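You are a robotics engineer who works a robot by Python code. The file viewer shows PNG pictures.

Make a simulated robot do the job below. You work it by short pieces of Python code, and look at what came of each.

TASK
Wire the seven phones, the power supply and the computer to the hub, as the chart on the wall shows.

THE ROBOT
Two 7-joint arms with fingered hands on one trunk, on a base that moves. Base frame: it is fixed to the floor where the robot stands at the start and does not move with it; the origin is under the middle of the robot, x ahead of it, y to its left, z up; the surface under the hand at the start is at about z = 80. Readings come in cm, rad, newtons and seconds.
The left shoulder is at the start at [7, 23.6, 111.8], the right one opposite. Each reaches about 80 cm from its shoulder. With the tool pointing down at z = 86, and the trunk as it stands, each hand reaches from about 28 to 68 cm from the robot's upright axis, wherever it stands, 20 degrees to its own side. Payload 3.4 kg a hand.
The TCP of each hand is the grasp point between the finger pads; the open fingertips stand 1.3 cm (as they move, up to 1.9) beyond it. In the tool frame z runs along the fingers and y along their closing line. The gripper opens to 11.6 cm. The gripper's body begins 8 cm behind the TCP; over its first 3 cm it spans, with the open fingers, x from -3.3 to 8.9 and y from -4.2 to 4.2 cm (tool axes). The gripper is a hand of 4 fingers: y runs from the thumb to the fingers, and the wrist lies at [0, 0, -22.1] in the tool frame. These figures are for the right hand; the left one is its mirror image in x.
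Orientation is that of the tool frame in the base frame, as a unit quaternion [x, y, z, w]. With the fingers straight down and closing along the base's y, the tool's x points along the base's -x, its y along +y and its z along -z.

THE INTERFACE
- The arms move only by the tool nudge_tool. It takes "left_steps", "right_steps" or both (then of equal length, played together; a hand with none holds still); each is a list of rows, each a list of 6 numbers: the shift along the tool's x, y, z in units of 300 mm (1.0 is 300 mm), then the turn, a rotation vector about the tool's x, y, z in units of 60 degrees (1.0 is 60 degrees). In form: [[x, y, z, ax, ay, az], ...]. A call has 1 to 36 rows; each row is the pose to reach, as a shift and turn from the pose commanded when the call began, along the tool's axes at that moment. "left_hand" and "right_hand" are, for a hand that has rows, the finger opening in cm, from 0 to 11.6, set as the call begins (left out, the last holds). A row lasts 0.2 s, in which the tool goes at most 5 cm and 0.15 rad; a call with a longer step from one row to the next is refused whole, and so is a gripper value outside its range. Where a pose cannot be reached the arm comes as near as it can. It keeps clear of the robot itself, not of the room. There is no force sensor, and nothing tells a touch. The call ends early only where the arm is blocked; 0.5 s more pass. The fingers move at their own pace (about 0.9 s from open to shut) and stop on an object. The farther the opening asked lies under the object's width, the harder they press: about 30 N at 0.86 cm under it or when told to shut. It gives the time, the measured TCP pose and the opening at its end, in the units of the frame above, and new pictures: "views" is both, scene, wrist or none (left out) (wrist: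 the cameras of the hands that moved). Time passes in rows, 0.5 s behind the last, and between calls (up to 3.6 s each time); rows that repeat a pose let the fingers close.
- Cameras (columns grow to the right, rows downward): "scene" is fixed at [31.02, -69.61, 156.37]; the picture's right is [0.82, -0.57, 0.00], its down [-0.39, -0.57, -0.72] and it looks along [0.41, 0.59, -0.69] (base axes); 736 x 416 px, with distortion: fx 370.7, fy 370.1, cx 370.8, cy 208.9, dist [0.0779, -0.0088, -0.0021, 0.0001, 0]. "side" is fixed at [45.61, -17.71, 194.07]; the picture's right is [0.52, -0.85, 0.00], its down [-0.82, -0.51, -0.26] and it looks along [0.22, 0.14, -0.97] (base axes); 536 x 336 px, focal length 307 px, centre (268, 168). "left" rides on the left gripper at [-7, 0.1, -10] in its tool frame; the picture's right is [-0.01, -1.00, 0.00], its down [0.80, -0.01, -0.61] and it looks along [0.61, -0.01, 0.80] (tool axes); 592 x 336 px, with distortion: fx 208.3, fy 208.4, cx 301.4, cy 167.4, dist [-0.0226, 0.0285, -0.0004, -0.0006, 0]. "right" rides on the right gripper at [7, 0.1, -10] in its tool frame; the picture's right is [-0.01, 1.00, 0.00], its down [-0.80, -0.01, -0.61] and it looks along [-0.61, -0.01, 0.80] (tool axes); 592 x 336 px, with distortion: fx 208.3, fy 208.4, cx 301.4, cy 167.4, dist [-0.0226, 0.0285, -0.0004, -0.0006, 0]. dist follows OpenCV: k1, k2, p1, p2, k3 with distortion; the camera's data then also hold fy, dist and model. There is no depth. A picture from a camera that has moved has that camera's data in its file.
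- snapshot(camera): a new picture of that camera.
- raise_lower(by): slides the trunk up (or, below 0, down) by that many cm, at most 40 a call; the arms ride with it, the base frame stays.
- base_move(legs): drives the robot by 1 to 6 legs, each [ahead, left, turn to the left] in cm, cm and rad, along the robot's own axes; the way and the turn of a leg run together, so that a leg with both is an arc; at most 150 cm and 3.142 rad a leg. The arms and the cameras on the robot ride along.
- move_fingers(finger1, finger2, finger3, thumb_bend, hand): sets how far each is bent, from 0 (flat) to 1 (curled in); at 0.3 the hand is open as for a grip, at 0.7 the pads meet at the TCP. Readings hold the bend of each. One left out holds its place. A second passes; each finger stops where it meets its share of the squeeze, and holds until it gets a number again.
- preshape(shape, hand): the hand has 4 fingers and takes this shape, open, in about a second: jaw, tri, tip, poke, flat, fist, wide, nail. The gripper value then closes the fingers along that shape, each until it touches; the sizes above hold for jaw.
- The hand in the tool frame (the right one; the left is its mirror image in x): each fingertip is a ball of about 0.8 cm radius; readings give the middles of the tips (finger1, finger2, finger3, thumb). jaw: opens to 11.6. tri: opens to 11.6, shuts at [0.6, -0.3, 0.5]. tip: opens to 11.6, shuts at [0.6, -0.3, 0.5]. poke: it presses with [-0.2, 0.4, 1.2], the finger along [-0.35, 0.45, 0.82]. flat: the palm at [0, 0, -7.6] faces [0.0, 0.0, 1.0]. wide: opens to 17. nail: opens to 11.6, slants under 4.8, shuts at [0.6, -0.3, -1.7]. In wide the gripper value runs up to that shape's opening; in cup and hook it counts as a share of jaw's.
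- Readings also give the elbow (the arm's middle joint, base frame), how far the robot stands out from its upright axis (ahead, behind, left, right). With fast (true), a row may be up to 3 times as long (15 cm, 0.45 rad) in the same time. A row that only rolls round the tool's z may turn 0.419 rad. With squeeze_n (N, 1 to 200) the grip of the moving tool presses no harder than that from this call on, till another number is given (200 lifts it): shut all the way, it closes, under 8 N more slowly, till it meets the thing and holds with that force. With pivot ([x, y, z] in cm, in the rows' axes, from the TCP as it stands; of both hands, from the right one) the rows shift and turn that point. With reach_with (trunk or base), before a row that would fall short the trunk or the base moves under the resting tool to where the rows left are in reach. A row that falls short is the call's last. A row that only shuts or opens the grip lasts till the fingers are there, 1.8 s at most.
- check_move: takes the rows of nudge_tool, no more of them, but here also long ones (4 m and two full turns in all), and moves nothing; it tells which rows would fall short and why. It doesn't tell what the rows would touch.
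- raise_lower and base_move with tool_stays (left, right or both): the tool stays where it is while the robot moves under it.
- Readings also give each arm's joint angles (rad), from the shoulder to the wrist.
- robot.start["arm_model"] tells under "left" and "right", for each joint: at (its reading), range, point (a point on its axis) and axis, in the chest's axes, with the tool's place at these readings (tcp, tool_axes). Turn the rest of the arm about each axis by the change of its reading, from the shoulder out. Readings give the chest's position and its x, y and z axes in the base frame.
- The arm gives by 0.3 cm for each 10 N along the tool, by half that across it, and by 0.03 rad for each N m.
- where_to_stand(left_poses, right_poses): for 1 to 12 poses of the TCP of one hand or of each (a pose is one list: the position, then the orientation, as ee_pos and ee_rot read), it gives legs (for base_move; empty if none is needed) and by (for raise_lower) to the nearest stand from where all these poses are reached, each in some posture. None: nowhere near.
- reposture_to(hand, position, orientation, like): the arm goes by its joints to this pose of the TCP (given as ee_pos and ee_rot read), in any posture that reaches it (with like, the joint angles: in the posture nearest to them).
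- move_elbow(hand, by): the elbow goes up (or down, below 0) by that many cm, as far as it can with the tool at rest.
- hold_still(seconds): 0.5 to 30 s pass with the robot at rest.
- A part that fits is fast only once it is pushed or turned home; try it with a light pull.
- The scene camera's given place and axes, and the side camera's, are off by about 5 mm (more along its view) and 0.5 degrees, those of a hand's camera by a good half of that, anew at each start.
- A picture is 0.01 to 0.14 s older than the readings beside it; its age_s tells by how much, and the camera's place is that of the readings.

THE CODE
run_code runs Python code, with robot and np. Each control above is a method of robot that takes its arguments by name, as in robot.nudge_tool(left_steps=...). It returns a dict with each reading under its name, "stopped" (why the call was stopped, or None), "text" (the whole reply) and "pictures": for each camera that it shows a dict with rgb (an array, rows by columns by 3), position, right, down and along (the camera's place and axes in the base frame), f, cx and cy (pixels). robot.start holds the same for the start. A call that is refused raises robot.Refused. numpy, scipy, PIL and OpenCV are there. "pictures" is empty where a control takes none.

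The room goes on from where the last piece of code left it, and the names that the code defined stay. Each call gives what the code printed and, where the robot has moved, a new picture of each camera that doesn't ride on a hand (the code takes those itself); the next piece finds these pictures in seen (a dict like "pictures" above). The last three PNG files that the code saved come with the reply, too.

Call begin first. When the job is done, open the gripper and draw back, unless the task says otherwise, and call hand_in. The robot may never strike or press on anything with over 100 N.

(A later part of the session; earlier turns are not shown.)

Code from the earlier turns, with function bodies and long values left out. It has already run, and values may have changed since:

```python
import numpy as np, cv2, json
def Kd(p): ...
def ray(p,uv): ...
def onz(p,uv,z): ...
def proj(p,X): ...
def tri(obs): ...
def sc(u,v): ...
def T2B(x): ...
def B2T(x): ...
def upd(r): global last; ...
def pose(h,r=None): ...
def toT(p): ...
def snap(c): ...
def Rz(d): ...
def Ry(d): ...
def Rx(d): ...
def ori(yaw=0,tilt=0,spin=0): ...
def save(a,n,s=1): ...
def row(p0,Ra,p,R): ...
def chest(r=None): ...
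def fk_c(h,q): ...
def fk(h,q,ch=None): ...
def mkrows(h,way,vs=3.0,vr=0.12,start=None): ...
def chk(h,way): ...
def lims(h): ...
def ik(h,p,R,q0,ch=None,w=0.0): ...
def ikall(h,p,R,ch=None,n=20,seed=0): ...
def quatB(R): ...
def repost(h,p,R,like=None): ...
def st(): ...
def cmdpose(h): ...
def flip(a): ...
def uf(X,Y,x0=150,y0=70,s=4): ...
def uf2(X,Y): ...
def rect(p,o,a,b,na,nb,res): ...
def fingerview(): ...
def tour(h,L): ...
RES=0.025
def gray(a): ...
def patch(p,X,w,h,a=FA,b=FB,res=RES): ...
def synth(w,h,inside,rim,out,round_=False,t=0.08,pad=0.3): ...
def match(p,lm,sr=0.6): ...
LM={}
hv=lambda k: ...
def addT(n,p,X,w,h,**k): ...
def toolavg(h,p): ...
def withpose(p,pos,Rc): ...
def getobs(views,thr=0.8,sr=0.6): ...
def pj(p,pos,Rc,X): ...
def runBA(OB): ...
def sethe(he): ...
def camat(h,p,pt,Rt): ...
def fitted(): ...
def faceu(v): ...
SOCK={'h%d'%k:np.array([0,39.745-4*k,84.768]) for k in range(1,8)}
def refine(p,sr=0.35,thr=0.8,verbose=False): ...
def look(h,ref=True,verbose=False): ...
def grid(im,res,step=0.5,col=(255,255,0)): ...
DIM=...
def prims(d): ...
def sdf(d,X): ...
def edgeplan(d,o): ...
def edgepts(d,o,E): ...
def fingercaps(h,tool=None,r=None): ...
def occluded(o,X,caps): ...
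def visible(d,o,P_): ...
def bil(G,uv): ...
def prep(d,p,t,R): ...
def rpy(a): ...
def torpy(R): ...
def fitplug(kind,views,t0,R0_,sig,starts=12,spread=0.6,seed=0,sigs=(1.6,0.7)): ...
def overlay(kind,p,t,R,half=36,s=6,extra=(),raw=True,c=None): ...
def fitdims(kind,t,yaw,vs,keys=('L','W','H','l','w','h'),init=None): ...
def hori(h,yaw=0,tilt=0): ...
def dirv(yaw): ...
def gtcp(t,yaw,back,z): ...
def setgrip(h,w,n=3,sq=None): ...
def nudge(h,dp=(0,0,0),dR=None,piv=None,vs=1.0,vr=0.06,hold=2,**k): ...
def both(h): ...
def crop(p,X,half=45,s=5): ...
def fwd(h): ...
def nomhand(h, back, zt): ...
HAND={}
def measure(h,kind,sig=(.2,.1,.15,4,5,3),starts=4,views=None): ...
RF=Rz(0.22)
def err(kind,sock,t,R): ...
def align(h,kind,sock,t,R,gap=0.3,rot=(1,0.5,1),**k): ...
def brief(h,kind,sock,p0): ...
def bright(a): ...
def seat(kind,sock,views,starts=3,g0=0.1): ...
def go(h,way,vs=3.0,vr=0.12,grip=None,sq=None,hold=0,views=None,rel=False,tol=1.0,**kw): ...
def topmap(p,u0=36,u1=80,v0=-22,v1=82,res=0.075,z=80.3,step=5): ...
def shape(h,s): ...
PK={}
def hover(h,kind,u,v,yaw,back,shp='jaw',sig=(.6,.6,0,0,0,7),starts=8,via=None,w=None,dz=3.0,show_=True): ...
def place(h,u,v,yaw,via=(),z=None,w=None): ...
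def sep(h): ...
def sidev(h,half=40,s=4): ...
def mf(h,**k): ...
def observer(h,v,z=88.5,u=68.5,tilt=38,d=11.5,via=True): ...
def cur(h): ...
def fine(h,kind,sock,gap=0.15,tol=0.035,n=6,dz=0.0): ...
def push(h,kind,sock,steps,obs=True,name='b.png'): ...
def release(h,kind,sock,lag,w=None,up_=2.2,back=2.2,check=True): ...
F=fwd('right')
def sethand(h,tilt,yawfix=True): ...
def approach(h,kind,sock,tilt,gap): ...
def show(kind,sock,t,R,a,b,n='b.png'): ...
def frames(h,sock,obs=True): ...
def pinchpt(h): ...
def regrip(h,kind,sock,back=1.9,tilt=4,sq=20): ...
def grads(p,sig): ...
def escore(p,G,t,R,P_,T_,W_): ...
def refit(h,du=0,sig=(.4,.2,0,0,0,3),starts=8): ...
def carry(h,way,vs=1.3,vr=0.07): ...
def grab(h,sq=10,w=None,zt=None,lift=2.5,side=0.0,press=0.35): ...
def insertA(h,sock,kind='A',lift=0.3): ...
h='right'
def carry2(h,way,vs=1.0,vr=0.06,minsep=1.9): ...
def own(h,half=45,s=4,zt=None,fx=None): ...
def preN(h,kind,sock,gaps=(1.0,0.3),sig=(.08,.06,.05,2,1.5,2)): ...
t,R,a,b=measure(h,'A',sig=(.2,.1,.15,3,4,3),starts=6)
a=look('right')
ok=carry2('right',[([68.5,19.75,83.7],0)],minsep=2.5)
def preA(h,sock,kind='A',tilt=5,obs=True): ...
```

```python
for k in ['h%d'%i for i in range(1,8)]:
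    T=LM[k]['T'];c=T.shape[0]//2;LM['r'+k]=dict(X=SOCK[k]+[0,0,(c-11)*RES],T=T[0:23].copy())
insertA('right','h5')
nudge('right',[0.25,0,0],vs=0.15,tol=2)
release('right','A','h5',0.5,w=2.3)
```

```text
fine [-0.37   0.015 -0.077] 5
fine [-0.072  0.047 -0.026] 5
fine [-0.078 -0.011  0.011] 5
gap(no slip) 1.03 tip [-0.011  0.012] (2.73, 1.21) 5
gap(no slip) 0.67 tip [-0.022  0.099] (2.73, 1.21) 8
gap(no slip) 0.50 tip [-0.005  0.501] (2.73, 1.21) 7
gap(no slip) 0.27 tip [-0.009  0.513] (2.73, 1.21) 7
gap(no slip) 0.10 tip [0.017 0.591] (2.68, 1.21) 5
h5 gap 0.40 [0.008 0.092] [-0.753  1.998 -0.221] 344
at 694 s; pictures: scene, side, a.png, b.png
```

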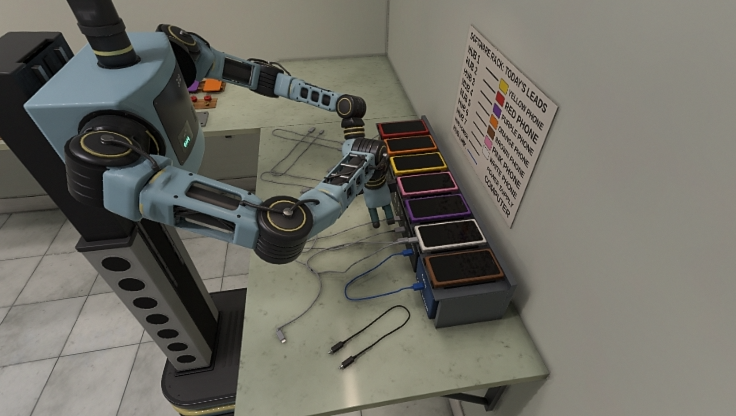

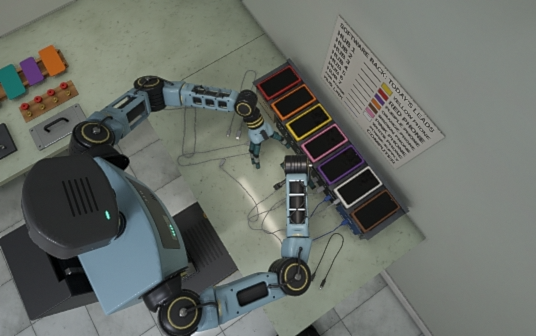

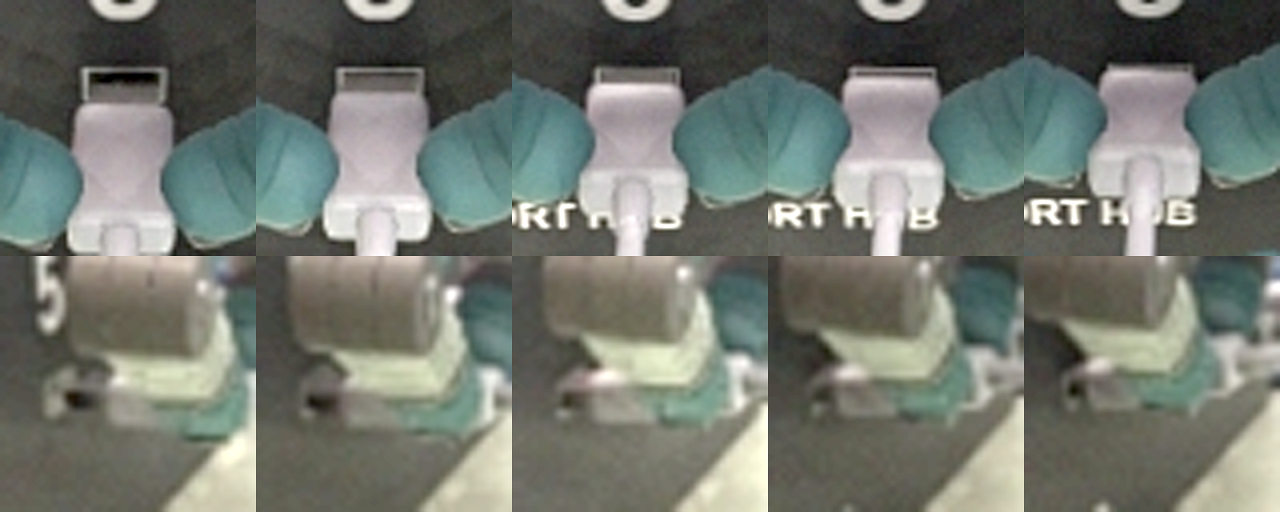

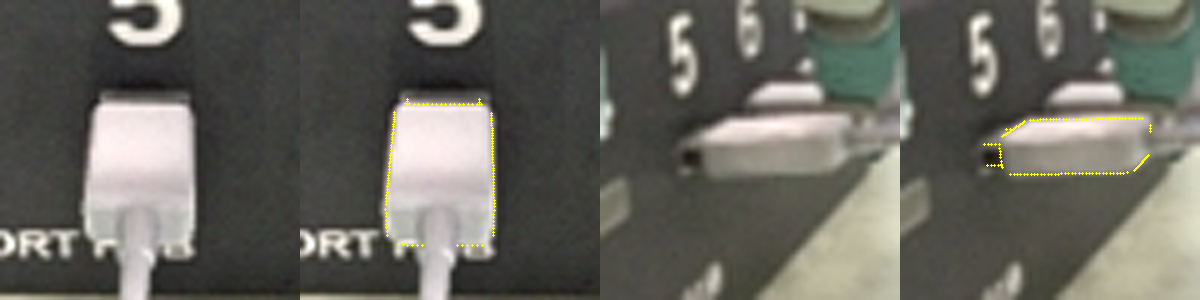

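```python
def home(h,kind,sock,gap,back=1.9,extra=0.75):
    o='left' if h=='right' else 'right';s=1 if o=='left' else -1
    po,Ro=pose(o);go(o,(po+[0,4*s,2],Ro))
    regrip(h,kind,sock,back=back+gap);pt,Rt=look(h)['tool'];HAND[h]=(Rt.T@(SOCK[sock]-[gap,0,0]-pt),Rt.T@RF)
    go(o,(po,Ro),hold=1)
    lag=push(h,kind,sock,[gap+0.15,0.3,extra-0.45],name='a.png')
    release(h,kind,sock,max(lag,0.3),w=DIM[kind]['W']+0.85)
home('right','A','h5',0.38)
```

```text
regrip err [-0.001  0.012 -0.046]
(2.57, 1.13)
gap(no slip) 0.26 lag 0.40 [ 0.019 -0.065] (2.57, 1.13) 6
gap(no slip) -0.15 lag 0.29 [-0.006 -0.051] (2.57, 1.13) 6
gap(no slip) -0.22 lag 0.53 [-0.03  -0.069] (2.57, 1.13) 6
h5 gap -0.02 [-0.006  0.051] [-0.294 -0.84   0.112] 304
at 713 s; pictures: scene, side, a.png, b.png
```

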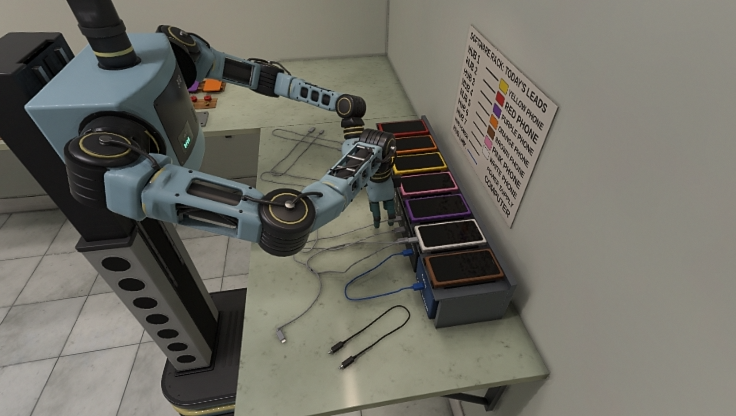

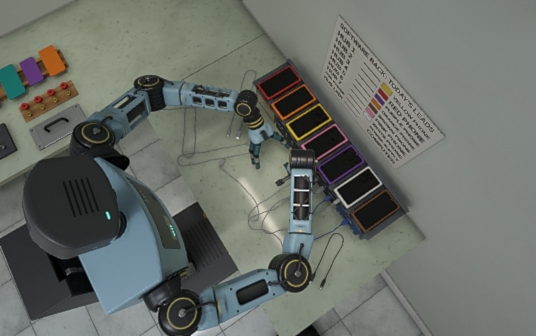

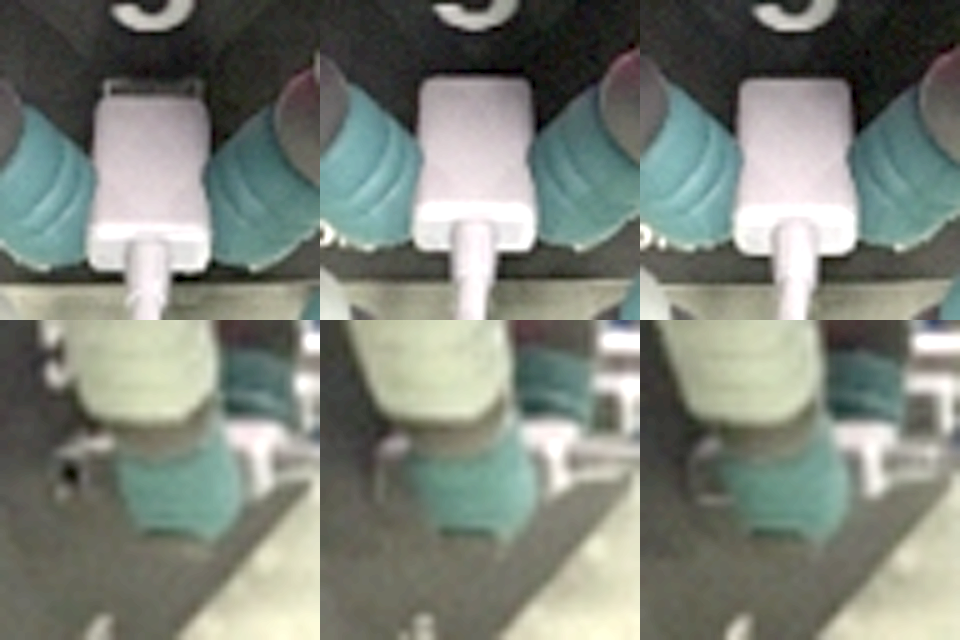

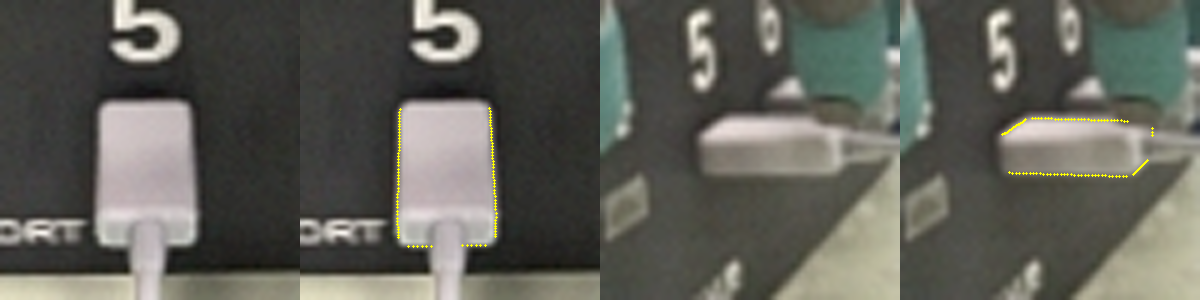

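```python
go('right',[([68,20,92],hori('right',0)),([60,8,100],hori('right',0))])
go('left',[([64,44,94],hori('left',-70,25)),([52,42,96],hori('left',0,-12))],grip=11.6,hold=2)
a=look('left')
save(topmap(a,36,78,8,72,0.05),'a.png')
```

```text
at 720 s; pictures: scene, side, a.png
```

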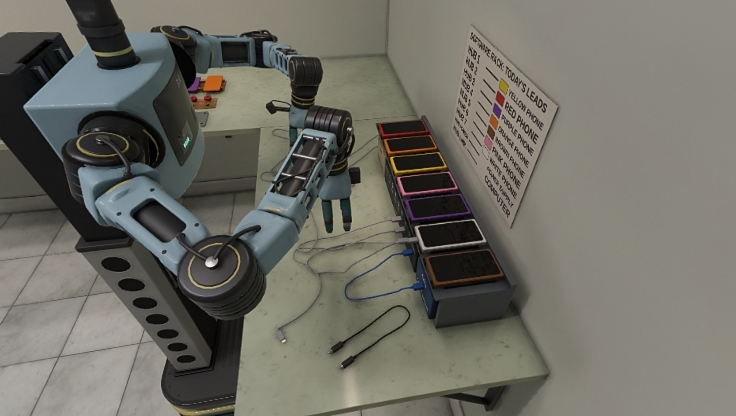

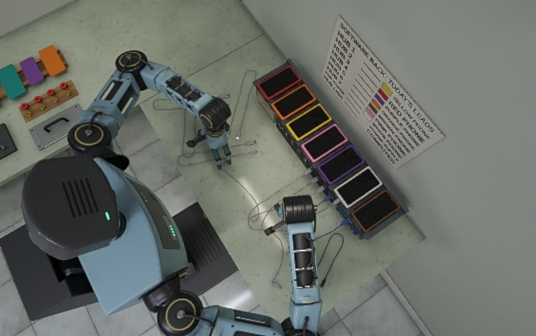

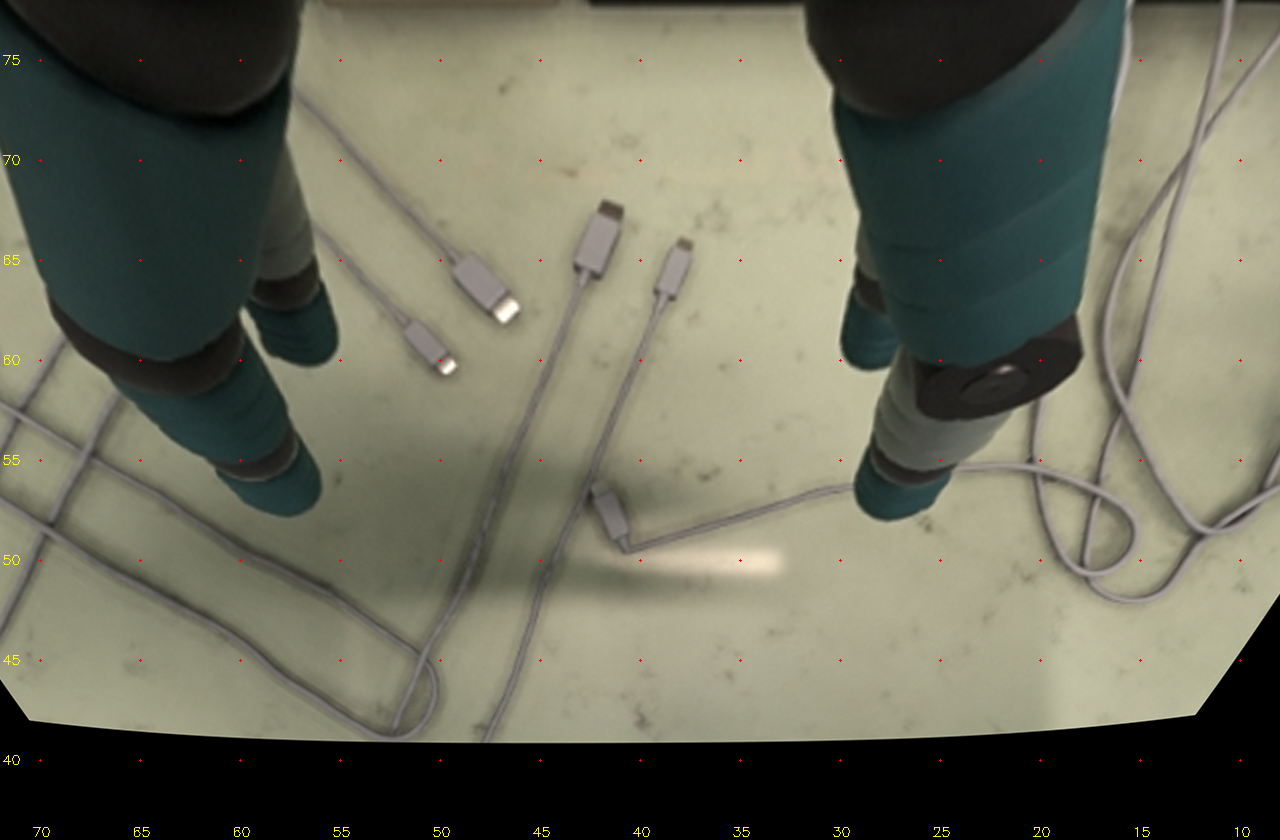

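```python
def cordgrab(h,u,v,yaw,via=(),w=2.4):
    shape(h,'nail');tp=np.array([u,v,79.19]);PK[h]=dict(back=1.5,shp='nail',kind='C')
    go(h,list(via)+[(tp+[0,0,5],hori(h,yaw)),(tp+[0,0,1.0],hori(h,yaw))],grip=w,hold=5)
    a=look(h);nudge(h,tp-a['tool'][0]+[0,0,-0.3],vs=0.4)
    ims=[own(h,70,2.5)];setgrip(h,0,8,sq=10);nudge(h,[0,0,1.1],vs=0.4);ims.append(own(h,70,2.5));return ims
def drop(h,up_=4):
    setgrip(h,3,5);nudge(h,[0,0,up_],vs=1.2,grip=4.5)
go('left',([60,62,100],hori('left',-40,10)))
h='right'
ims=cordgrab(h,52.7,33,106,via=[([56,22,92],hori(h,70))])
go(h,[([54.5,27,80.4],hori(h,100)),([56,23,80.2],hori(h,100))],vs=0.7,hold=1);ims.append(own(h,70,2.5))
drop(h)
go(h,([54.3,29,84],hori(h,100)),hold=2)
a=look(h)
m=topmap(a,46,62,22,42,0.04,step=2)
save(np.hstack(ims+[cv2.resize(m,(437,350))]),'a.png')
```

```text
at 741 s; pictures: scene, side, a.png
```

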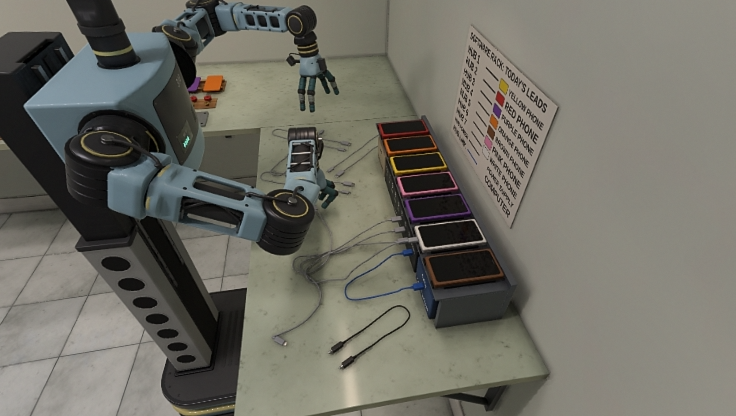

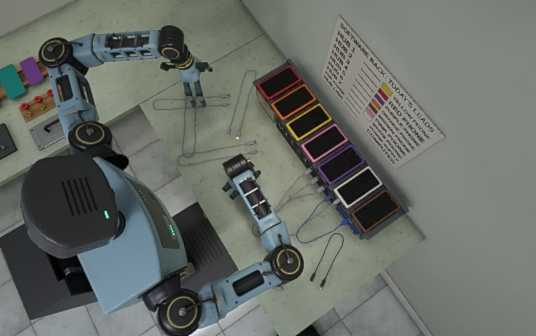

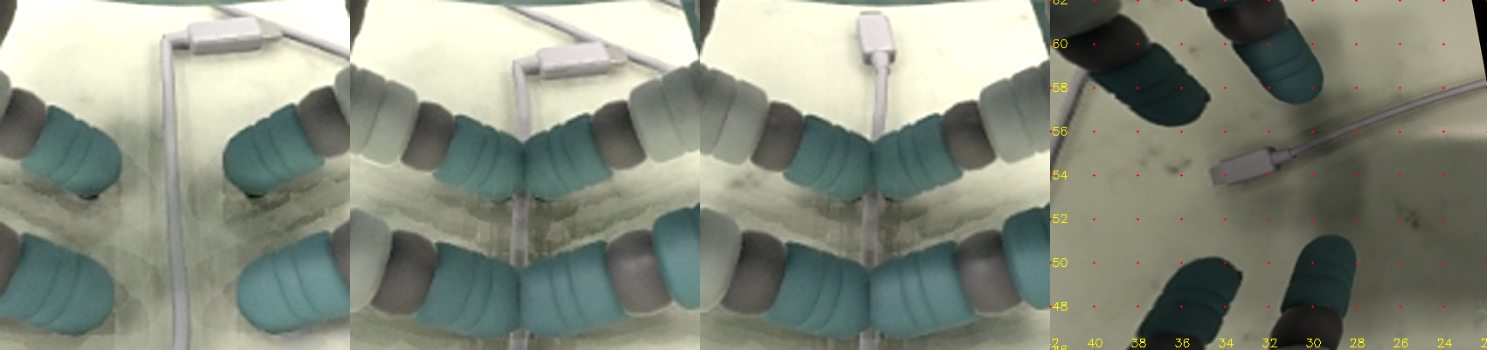

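```python
def held(h,ref):
    """has the plug kept its place in the hand? correlation of the picture's middle with the one after the lift"""
    a=gray(own(h,40))[30:135,120:200];b=gray(ref)[30:135,120:200];return a,b
hover('right','C',54.05,33.9,104,2.9,shp='nail',w=3.6,starts=6,sig=(.3,.3,0,0,0,5),show_=False)
grab('right',sq=10,lift=2.5,w=2.3)
carry2('right',[([55,25,87],80),([55,16,92],30),([60,4,93],-10),([66.5,-4.44,91.5],0)],vs=1.3,vr=0.08,minsep=0)
```

```text
found [54.166 33.866 80.295] 106.7 score 121 n 3
down [-0.046  0.04  -0.02 ]
sep (1.27, 1.21) (1.27, 1.1)
[55, 25, 87] (1.27, 1.1)
[55, 16, 92] (1.27, 1.1)
[60, 4, 93] (1.27, 1.1)
[66.5, -4.44, 91.5] (1.27, 1.1)
at 758 s; pictures: scene, side, a.png
```

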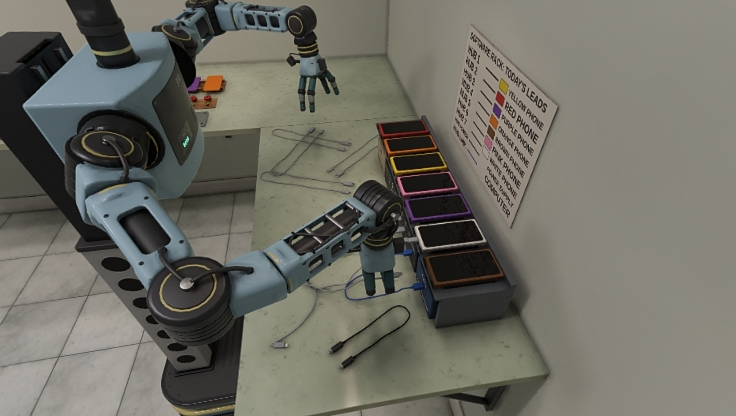

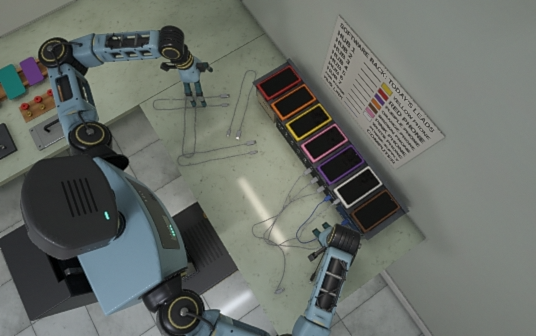

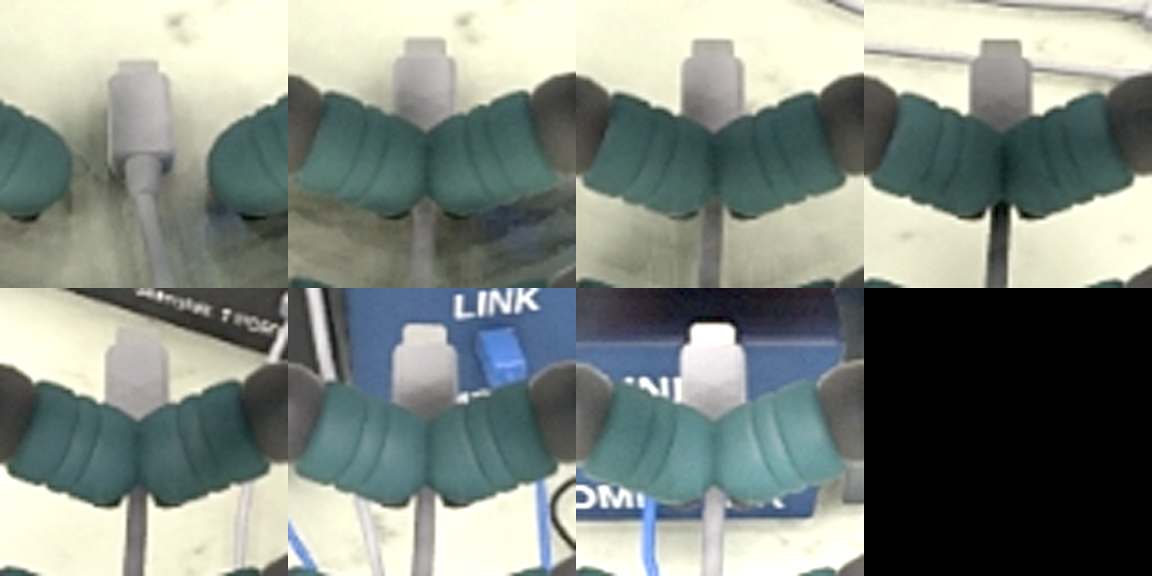

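```python
for k in('brown','white','purple','pink','yellow','orange','red'):
    T=LM[k]['T'];c=T.shape[0]//2;LM['r'+k]=dict(X=LM[k]['X']+[0,0,(c-10)*RES],T=T[0:21].copy())
def obsC(h,sock,u=72,z=97,tilt=36,d=13):
    o='left' if h=='right' else 'right';s=1 if o=='left' else -1;v=SOCK[sock][1]
    way=[([u-5,v+s*(d+12),z+4],hori(o,-s*80,30)),([u,v+s*d,z],hori(o,-s*86,tilt))]
    tx=chk(o,way)
    if not tx.startswith('every'): raise RuntimeError(tx[:400])
    go(o,way,hold=2)
def preC(h,sock):
    F=fwd(h);HAND[h]=(F@np.array([4.87,0,1.39]),F@rpy([0,-7.3,0]))
    approach(h,'C',sock,-7,2.0)
    t,R,a,b=measure(h,'C',sig=(.12,.08,.1,3,2,3),starts=4)
    preN(h,'C',sock,gaps=(0.8,0.3),sig=(.06,.05,.04,1.5,1.2,1.5))
obsC('right','brown')
preC('right','brown')
```

```text
plug [75.188 -4.286 92.767] rpy [ 3.806 -1.876  0.27 ] inhand [4.947 0.023 1.456] [ 3.885 -8.923  0.101] score 295 n 4 0
plug [76.28  -4.3   92.773] rpy [ 1.773 -0.596  0.993] inhand [4.893 0.018 1.496] [ 4.44  -9.515  0.256] score 260 n 3 0
plug [76.842 -4.509 92.65 ] rpy [ 1.14  -1.432  1.016] inhand [4.928 0.026 1.524] [  4.107 -10.601   0.604] score 254 n 2 0
[-0.28  -0.058 -0.019]
at 768 s; pictures: scene, side, b.png
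```

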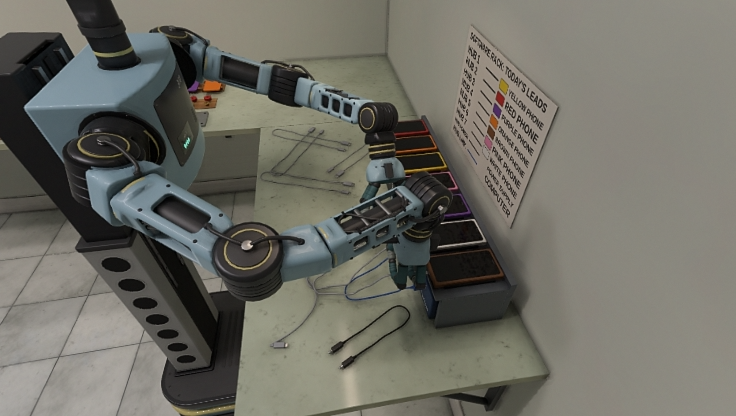

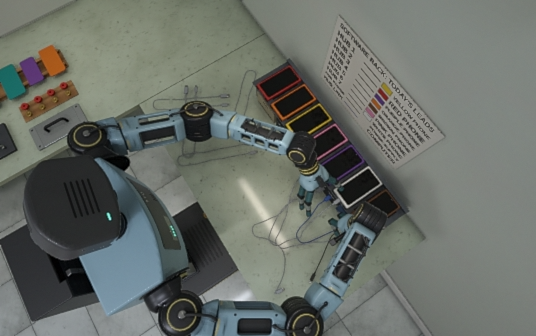

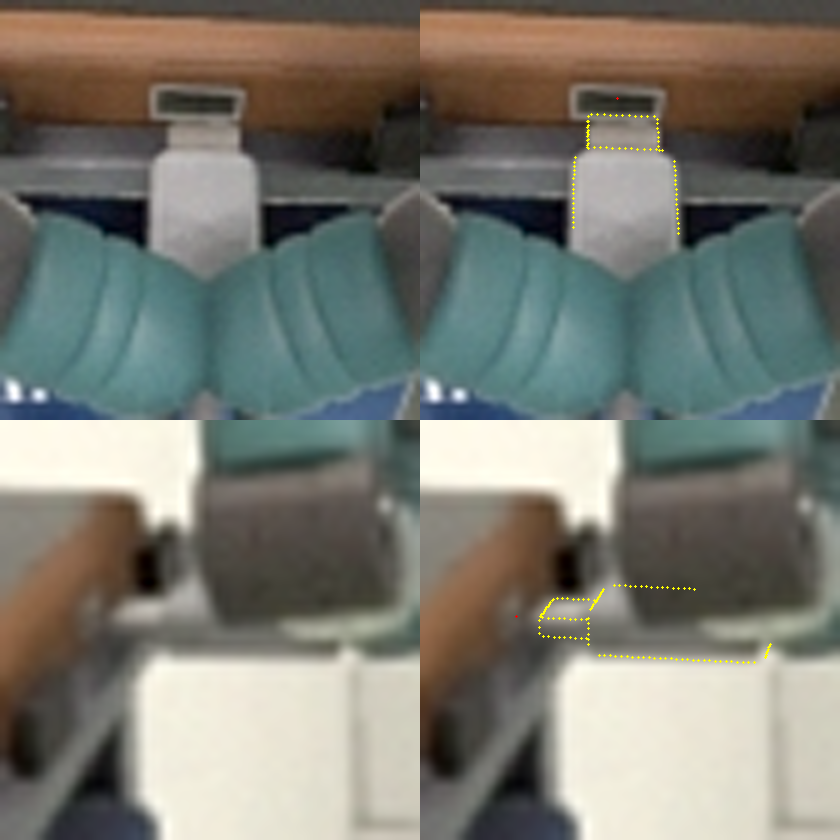

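```python
def pushC(h,sock,steps,name='b.png'):
    o='left' if h=='right' else 'right';ims=[];S_=SOCK[sock]
    t0,R,a=cur(h);c0=cmdpose(h)[0][0]
    for d in steps:
        nudge(h,d if np.ndim(d) else [d,0,0],vs=0.15,tol=2.0)
        t,R,a=cur(h);lag=(cmdpose(h)[0][0]-c0)-(t[0]-t0[0])
        print('gap(no slip) %.2f lag %.2f'%(S_[0]-t[0],lag),(t-S_)[1:],a['n'])
        ims.append(np.vstack([bright(crop(a,S_+[-0.7,0,0],20,8)),bright(crop(look(o,ref=False),S_+[-0.9,0,0],16,10))]))
    save(np.hstack(ims),name);return lag
lag=pushC('right','brown',[[0.15,0.06,0.02],0.2])
```

```text
gap(no slip) 0.83 lag -0.05 [-0.056 -0.051] 2
gap(no slip) 0.68 lag -0.00 [-0.075  0.009] 2
at 770 s; pictures: scene, side, b.png
```

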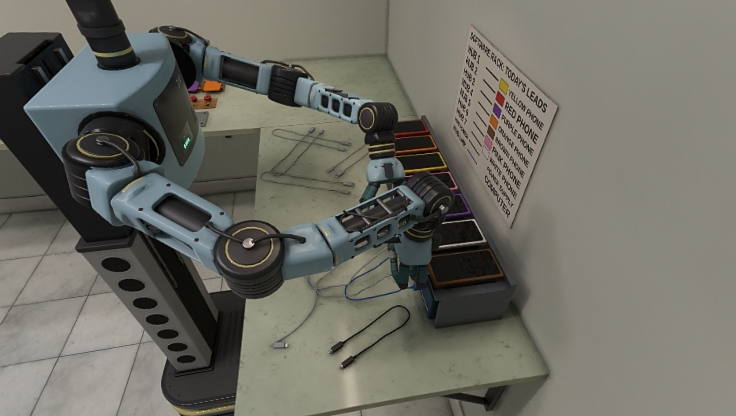

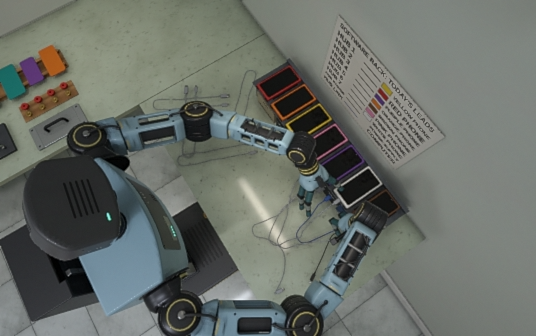

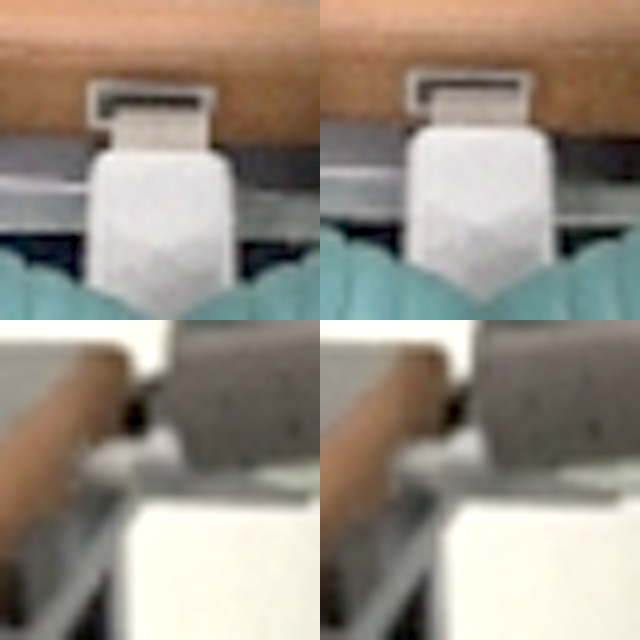

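```python
lag=pushC('right','brown',[[0.0,0.1,0.0],0.3,0.35,0.35])
```

```text
gap(no slip) 0.70 lag 0.03 [0.007 0.021] 2
gap(no slip) 0.48 lag 0.11 [0.061 0.002] 2
gap(no slip) 0.30 lag 0.27 [0.132 0.01 ] 3
gap(no slip) -0.10 lag 0.23 [0.077 0.006] 3
at 774 s; pictures: scene, side, b.png
```

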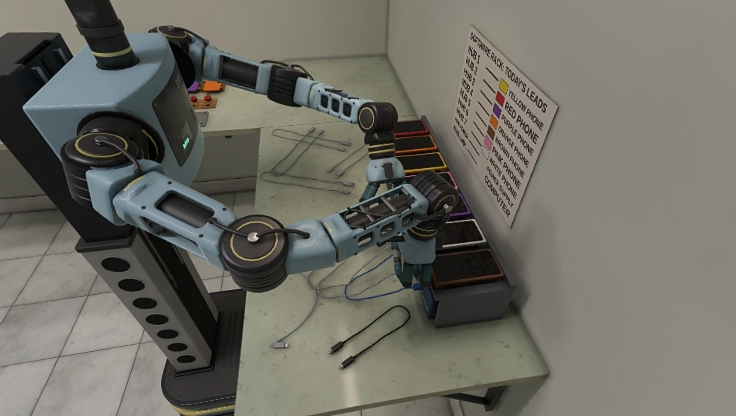

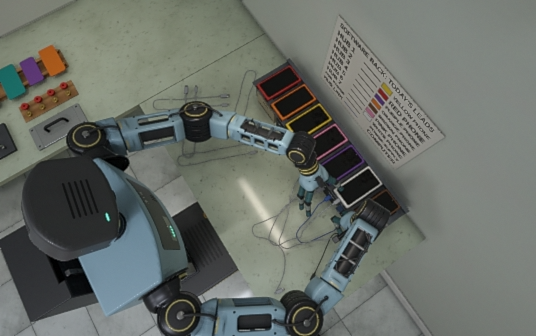

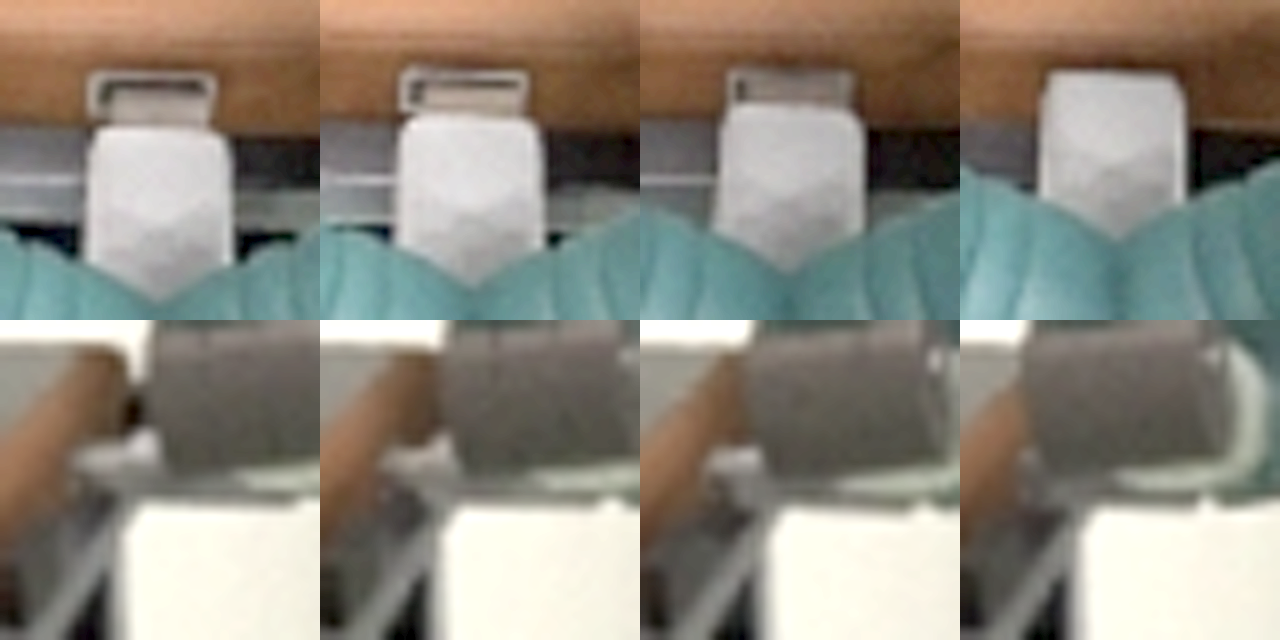

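```python
nudge('right',[0.35,0,0],vs=0.15,tol=2)
release('right','C','brown',0.55,w=2.2,back=1.0)
go('left',[([66,26,102],hori('left',-80,30)),([62,62,100],hori('left',-50,12))])
go('right',[([68,-4,99],hori('right',0)),([60,20,99],hori('right',0))])
hover('right','A',66.9,41.8,-19,2.1,shp='nail',w=4.0,starts=6,via=[([62,40,90],hori('right',-15))],sig=(.4,.4,0,0,0,5))
```

```text
brown gap 0.09 [-0.072  0.019] [ 0.267 -1.058  0.344] 272
Traceback (most recent call last):
  File "code94", line 6, in <module>
    hover('right','A',66.9,41.8,-19,2.1,shp='nail',w=4.0,starts=6,via=[([62,40,90],hori('right',-15))],sig=(.4,.4,0,0,0,5))
    ~~~~~^^^^^^^^^^^^^^^^^^^^^^^^^^^^^^^^^^^^^^^^^^^^^^^^^^^^^^^^^^^^^^^^^^^^^^^^^^^^^^^^^^^^^^^^^^^^^^^^^^^^^^^^^^^^^^^^^^
  File "code35", line 8, in hover
    go(h,(via or [])+[(tp+[0,0,3],hori(h,yaw)),(tp,hori(h,yaw))],grip=w or 4.5,hold=3)
    ~~^^^^^^^^^^^^^^^^^^^^^^^^^^^^^^^^^^^^^^^^^^^^^^^^^^^^^^^^^^^^^^^^^^^^^^^^^^^^^^^^
  File "code33", line 15, in go
    raise RuntimeError('%s off by %.2f cm %.3f rad; %s'%(h,e,er,[l for l in r['text'].split('\n') if 'short' in l or 'block' in l or h+'_joint' in l]))
RuntimeError: right off by 3.77 cm 0.012 rad; ['right_joint angles: [1.229, -0.38, -1.496, 0.784, 1.201, -1.489, -0.086]', 'right hand out of reach, approached as far as the arm can: row 10 (row 10: joint 2 at its end (1 is at the shoulder); short by 1.0 cm and 0.017 rad)']
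at 791 s; pictures: scene, side, b.png
```

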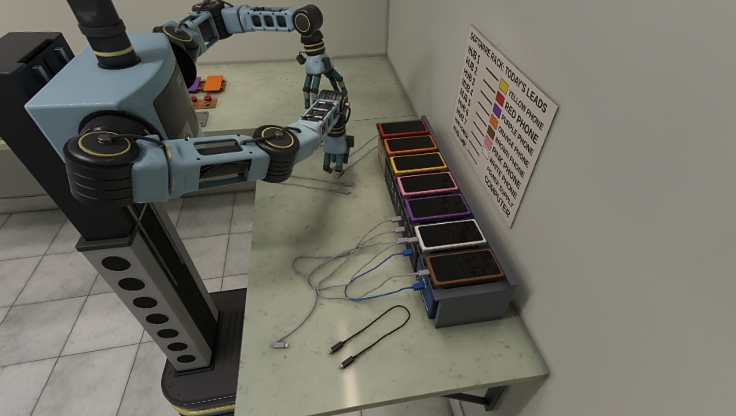

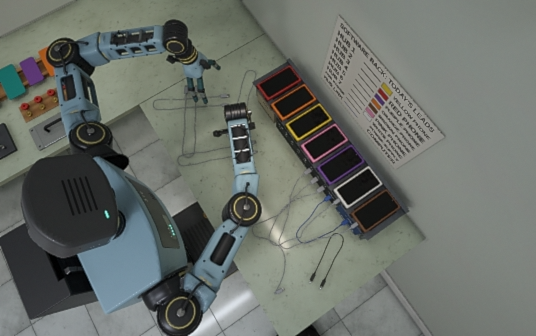

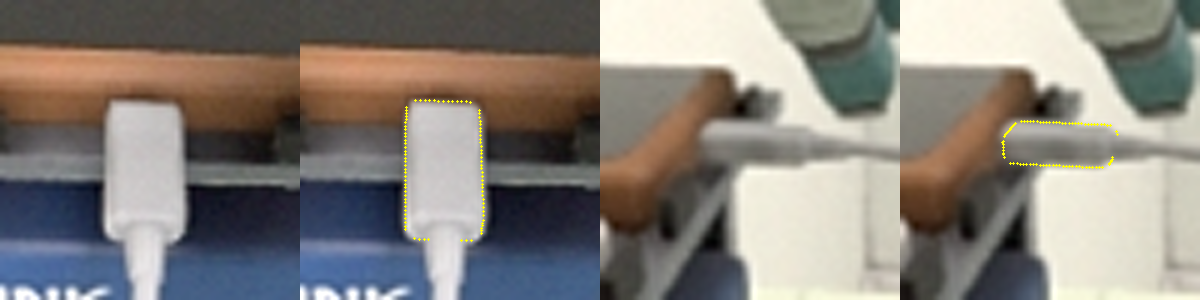

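```python
go('right',[([60,25,99],hori('right',0)),([56,-4,103],hori('right',0))])
hover('left','A',66.9,41.8,-19,2.1,shp='nail',w=4.0,starts=6,via=[([62,46,92],hori('left',-19))],sig=(.4,.4,0,0,0,5))
```

```text
found [66.882 41.631 80.38 ] -22.3 score 230 n 7
at 800 s; pictures: scene, side, a.png
```

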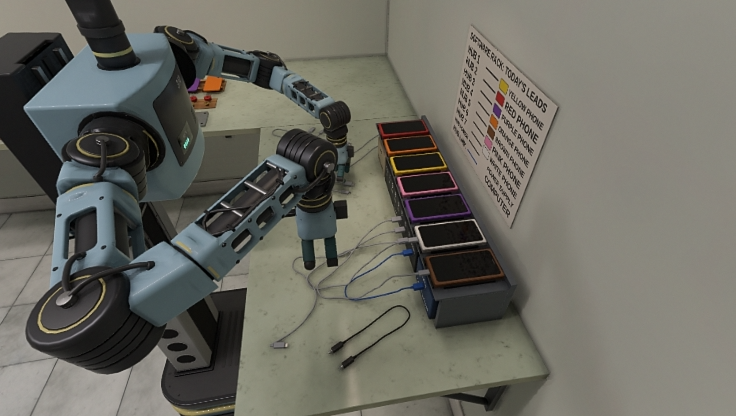

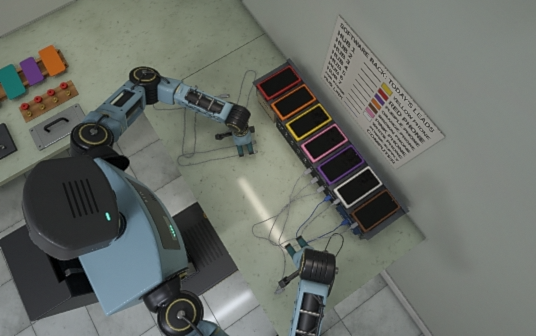

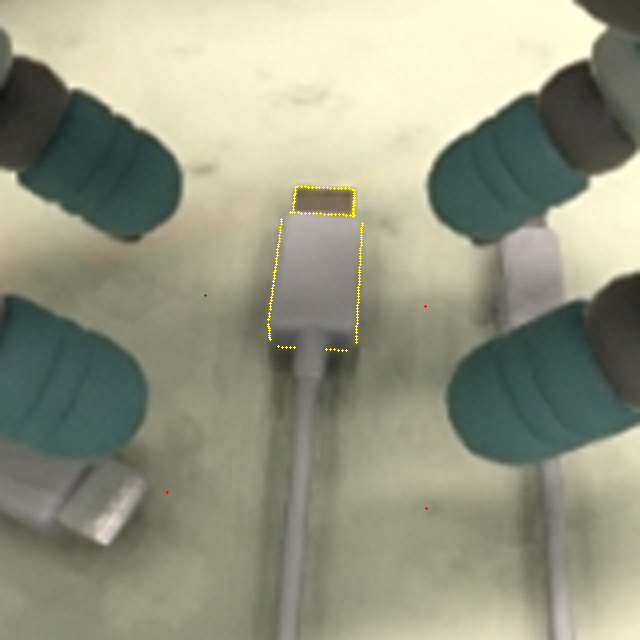

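```python
h='left';k=PK[h];yw=k['yaw']
tp=gtcp(k['t'],yw,5.9,79.3)
go(h,(tp+[0,0,1.6],hori(h,yw)),grip=0.7,hold=4)
go(h,(tp,hori(h,yw)),vs=0.4,hold=1,rel=True)
nudge(h,dirv(yw+90)*0.3,grip=2.8,hold=4);nudge(h,[0,0,3],vs=1.0)
hover('left','A',k['t'][0],k['t'][1],yw,2.1,shp='nail',w=4.0,starts=4,sig=(.3,.3,0,0,0,4))
```

```text
found [66.851 41.642 80.38 ] -22.5 score 230 n 7
at 806 s; pictures: scene, side, a.png
```

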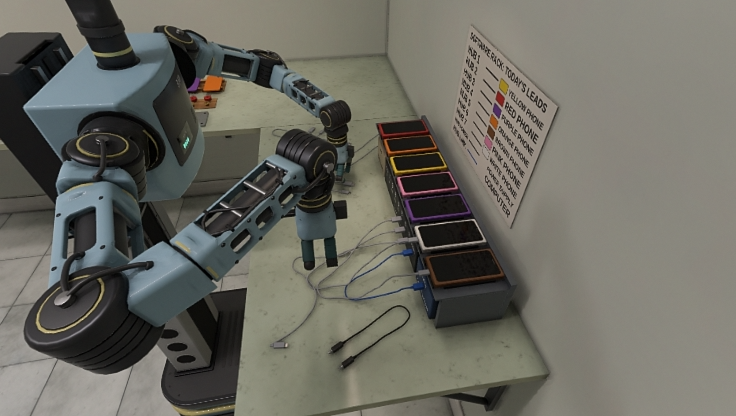

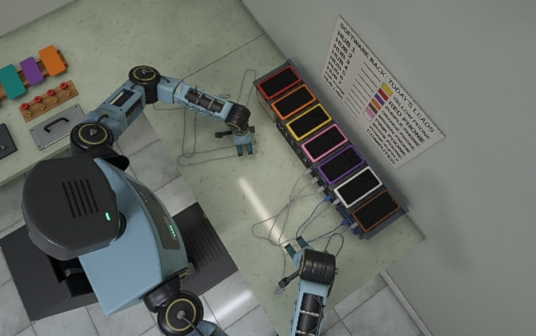

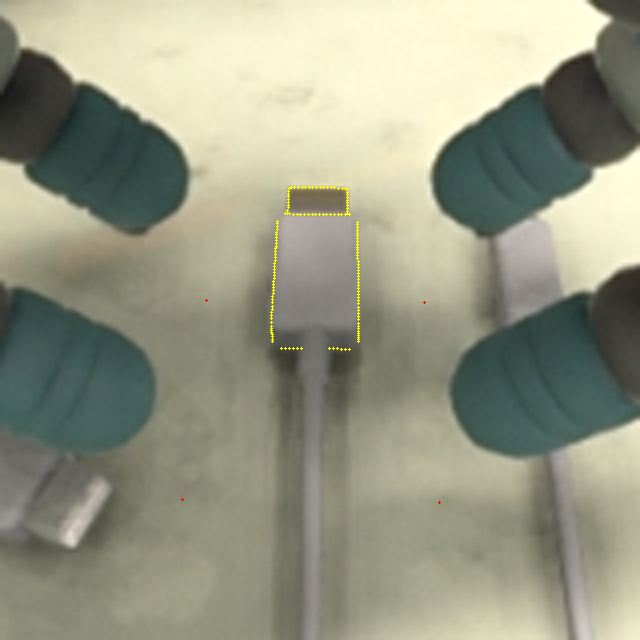

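```python
def measure1(h,kind,sig,starts=3):
    a=look(h);a['caps']=fingercaps(h,a['tool']);pt,Rt=a['tool'];th,Rh=HAND[h]
    t,R,s=fitplug(kind,[a],pt+Rt@th,Rt@Rh,sig,starts=starts)
    HAND[h]=(Rt.T@(t-pt),Rt.T@R);F=fwd(h)
    print('plug',t,'rpy',torpy(R),'inhand',F.T@HAND[h][0],torpy(F.T@HAND[h][1]),'score',round(s),'n',a['n'])
    return t,R,a
def preA1(h,sock,kind='A',tilt=5):
    F=fwd(h);th=F.T@HAND[h][0];HAND[h]=(F@np.array([th[0]+0.02,0.0,1.22]),F@rpy([0,-0.7,torpy(F.T@HAND[h][1])[2]]))
    approach(h,kind,sock,tilt,1.3)
    t,R,a=measure1(h,kind,(.1,.08,0,0.8,0,2))
    approach(h,kind,sock,tilt,0.35)
    t,R,a=measure1(h,kind,(.05,.05,0,0.8,0,1.5),2);print(err(kind,sock,t,R),sep(h))
    save(overlay(kind,a,t,R,half=35,s=6,extra=[SOCK[sock]],c=t+R@[-0.6,0,0]),'b.png')
grab('left',sq=10,lift=3,w=2.3)
ok=carry2('left',[([65,33,84.5],-25),([67.5,23.75,83.8],-5)],minsep=2.5)
if ok: preA1('left','h4')
```

```text
down [ 0.01  -0.07  -0.025]
sep (2.77, 1.32) (2.77, 1.32)
[65, 33, 84.5] (2.77, 1.32)
[67.5, 23.75, 83.8] (2.77, 1.32)
plug [75.576 23.802 84.683] rpy [-0.362 -5.681  1.509] inhand [3.99  0.035 1.22 ] [-0.027 -0.7    1.542] score 172 n 9
plug [76.41  23.724 84.696] rpy [-0.313 -5.582  0.18 ] inhand [3.976 0.032 1.22 ] [-0.08  -0.7    1.382] score 160 n 8
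[-0.4   -0.019  0.007] (2.77, 1.32)
at 829 s; pictures: scene, side, a.png, b.png
```

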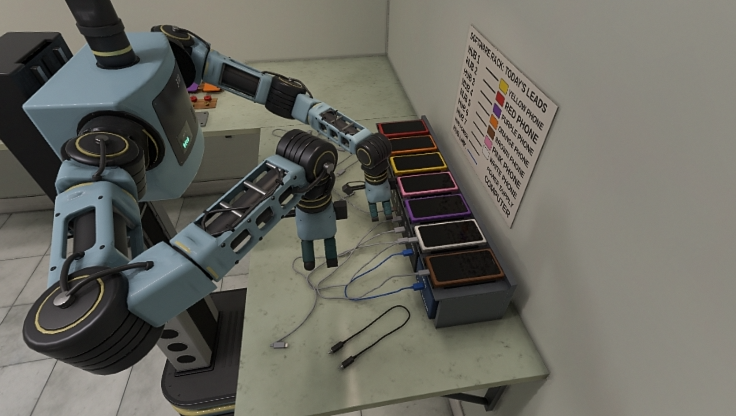

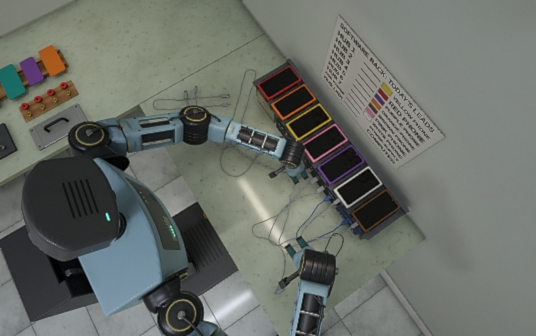

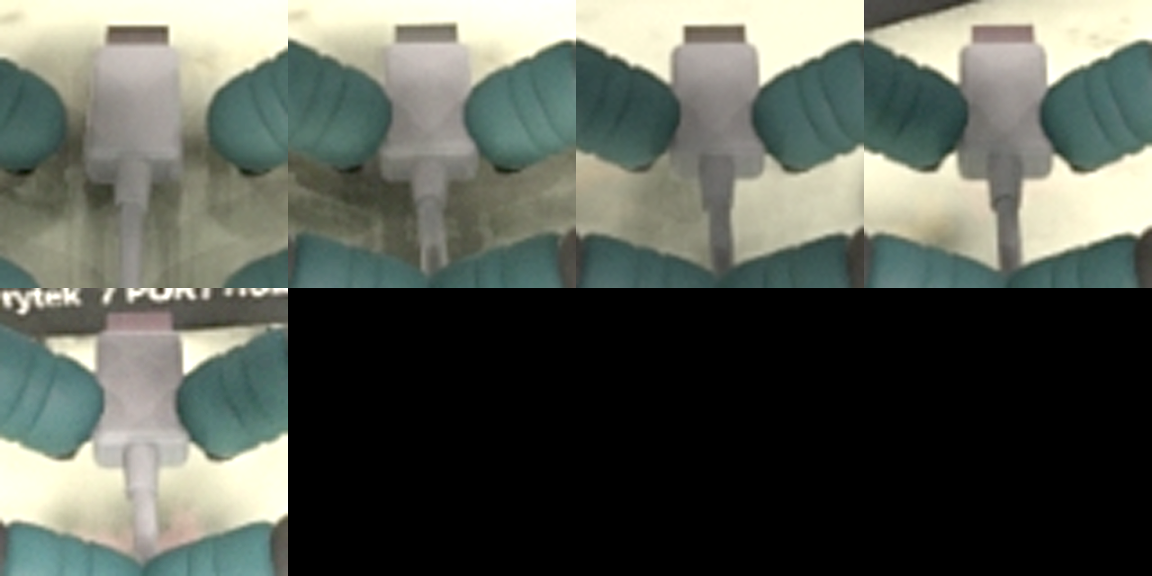

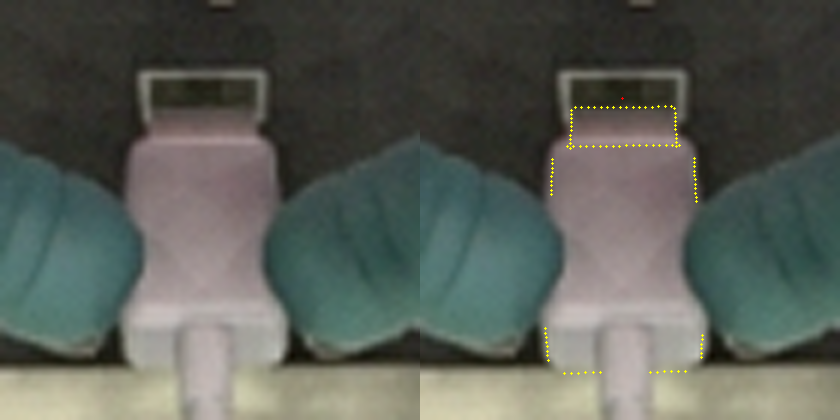

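```python
def insertA1(h,sock,kind='A',lift=0.2):
    fine(h,kind,sock,gap=0.14,n=4)
    ims=[frames(h,sock,False)]
    nudge(h,[0.55,0,0.0],vs=0.15,tol=2);ims.append(frames(h,sock,False))
    nudge(h,[0.2,0,lift],Ry(-3),pinchpt(h),vs=0.1,vr=0.012,tol=2);ims.append(frames(h,sock,False))
    nudge(h,[0.45,0,0],vs=0.15,tol=2);ims.append(frames(h,sock,False))
    nudge(h,[0.45,0,0],vs=0.15,tol=2);ims.append(frames(h,sock,False))
    save(np.hstack(ims),'a.png',0.8)
def release1(h,kind,sock,lag,w=None):
    nudge(h,[-(lag-0.2),0,0],vs=0.25,tol=2.0)
    setgrip(h,w or DIM[kind]['W']+0.8,5)
    nudge(h,[-0.4,0,2.2],vs=0.7,hold=0);nudge(h,[-1.2,0,0],vs=1.2,grip=4.5)
    a=look(h);a['caps']=fingercaps(h,a['tool']);a['face']=SOCK[sock][0]
    t,R,s=fitplug(kind,[a],SOCK[sock]+[-0.1,0,0.045],RF,[.25,.04,0,0,1.0,2],starts=4)
    print(sock,'gap %.2f'%(SOCK[sock][0]-t[0]),(t-SOCK[sock])[1:],torpy(R),round(s),a['n'])
    save(overlay(kind,a,t,R,half=30,s=5),'b.png');return SOCK[sock][0]-t[0]
def home1(h,kind,sock,gap,back=1.9):
    regrip(h,kind,sock,back=back+gap);pt,Rt=look(h)['tool'];HAND[h]=(Rt.T@(SOCK[sock]-[gap,0,0]-pt),Rt.T@RF)
    lag=push(h,kind,sock,[gap+0.15,0.3,0.3],name='a.png',obs=False)
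    return release1(h,kind,sock,max(lag,0.3))
insertA1('left','h4')
g=release1('left','A','h4',0.5)
```

```text
fine [-0.401 -0.012  0.006] 8
fine [-0.135 -0.027  0.023] 8
gap(no slip) 1.09 tip [-0.029  0.018] (2.77, 1.32) 8
gap(no slip) 0.54 tip [-0.083  0.033] (2.77, 1.32) 8
gap(no slip) 0.46 tip [-0.04   0.345] (2.77, 1.32) 9
gap(no slip) 0.14 tip [-0.085  0.405] (2.75, 1.32) 9
gap(no slip) -0.30 tip [-0.067  0.4  ] (2.75, 1.21) 7
h4 gap -0.01 [-0.018  0.05 ] [ 0.    -0.351  0.19 ] 242 10
at 847 s; pictures: scene, side, a.png, b.png
```

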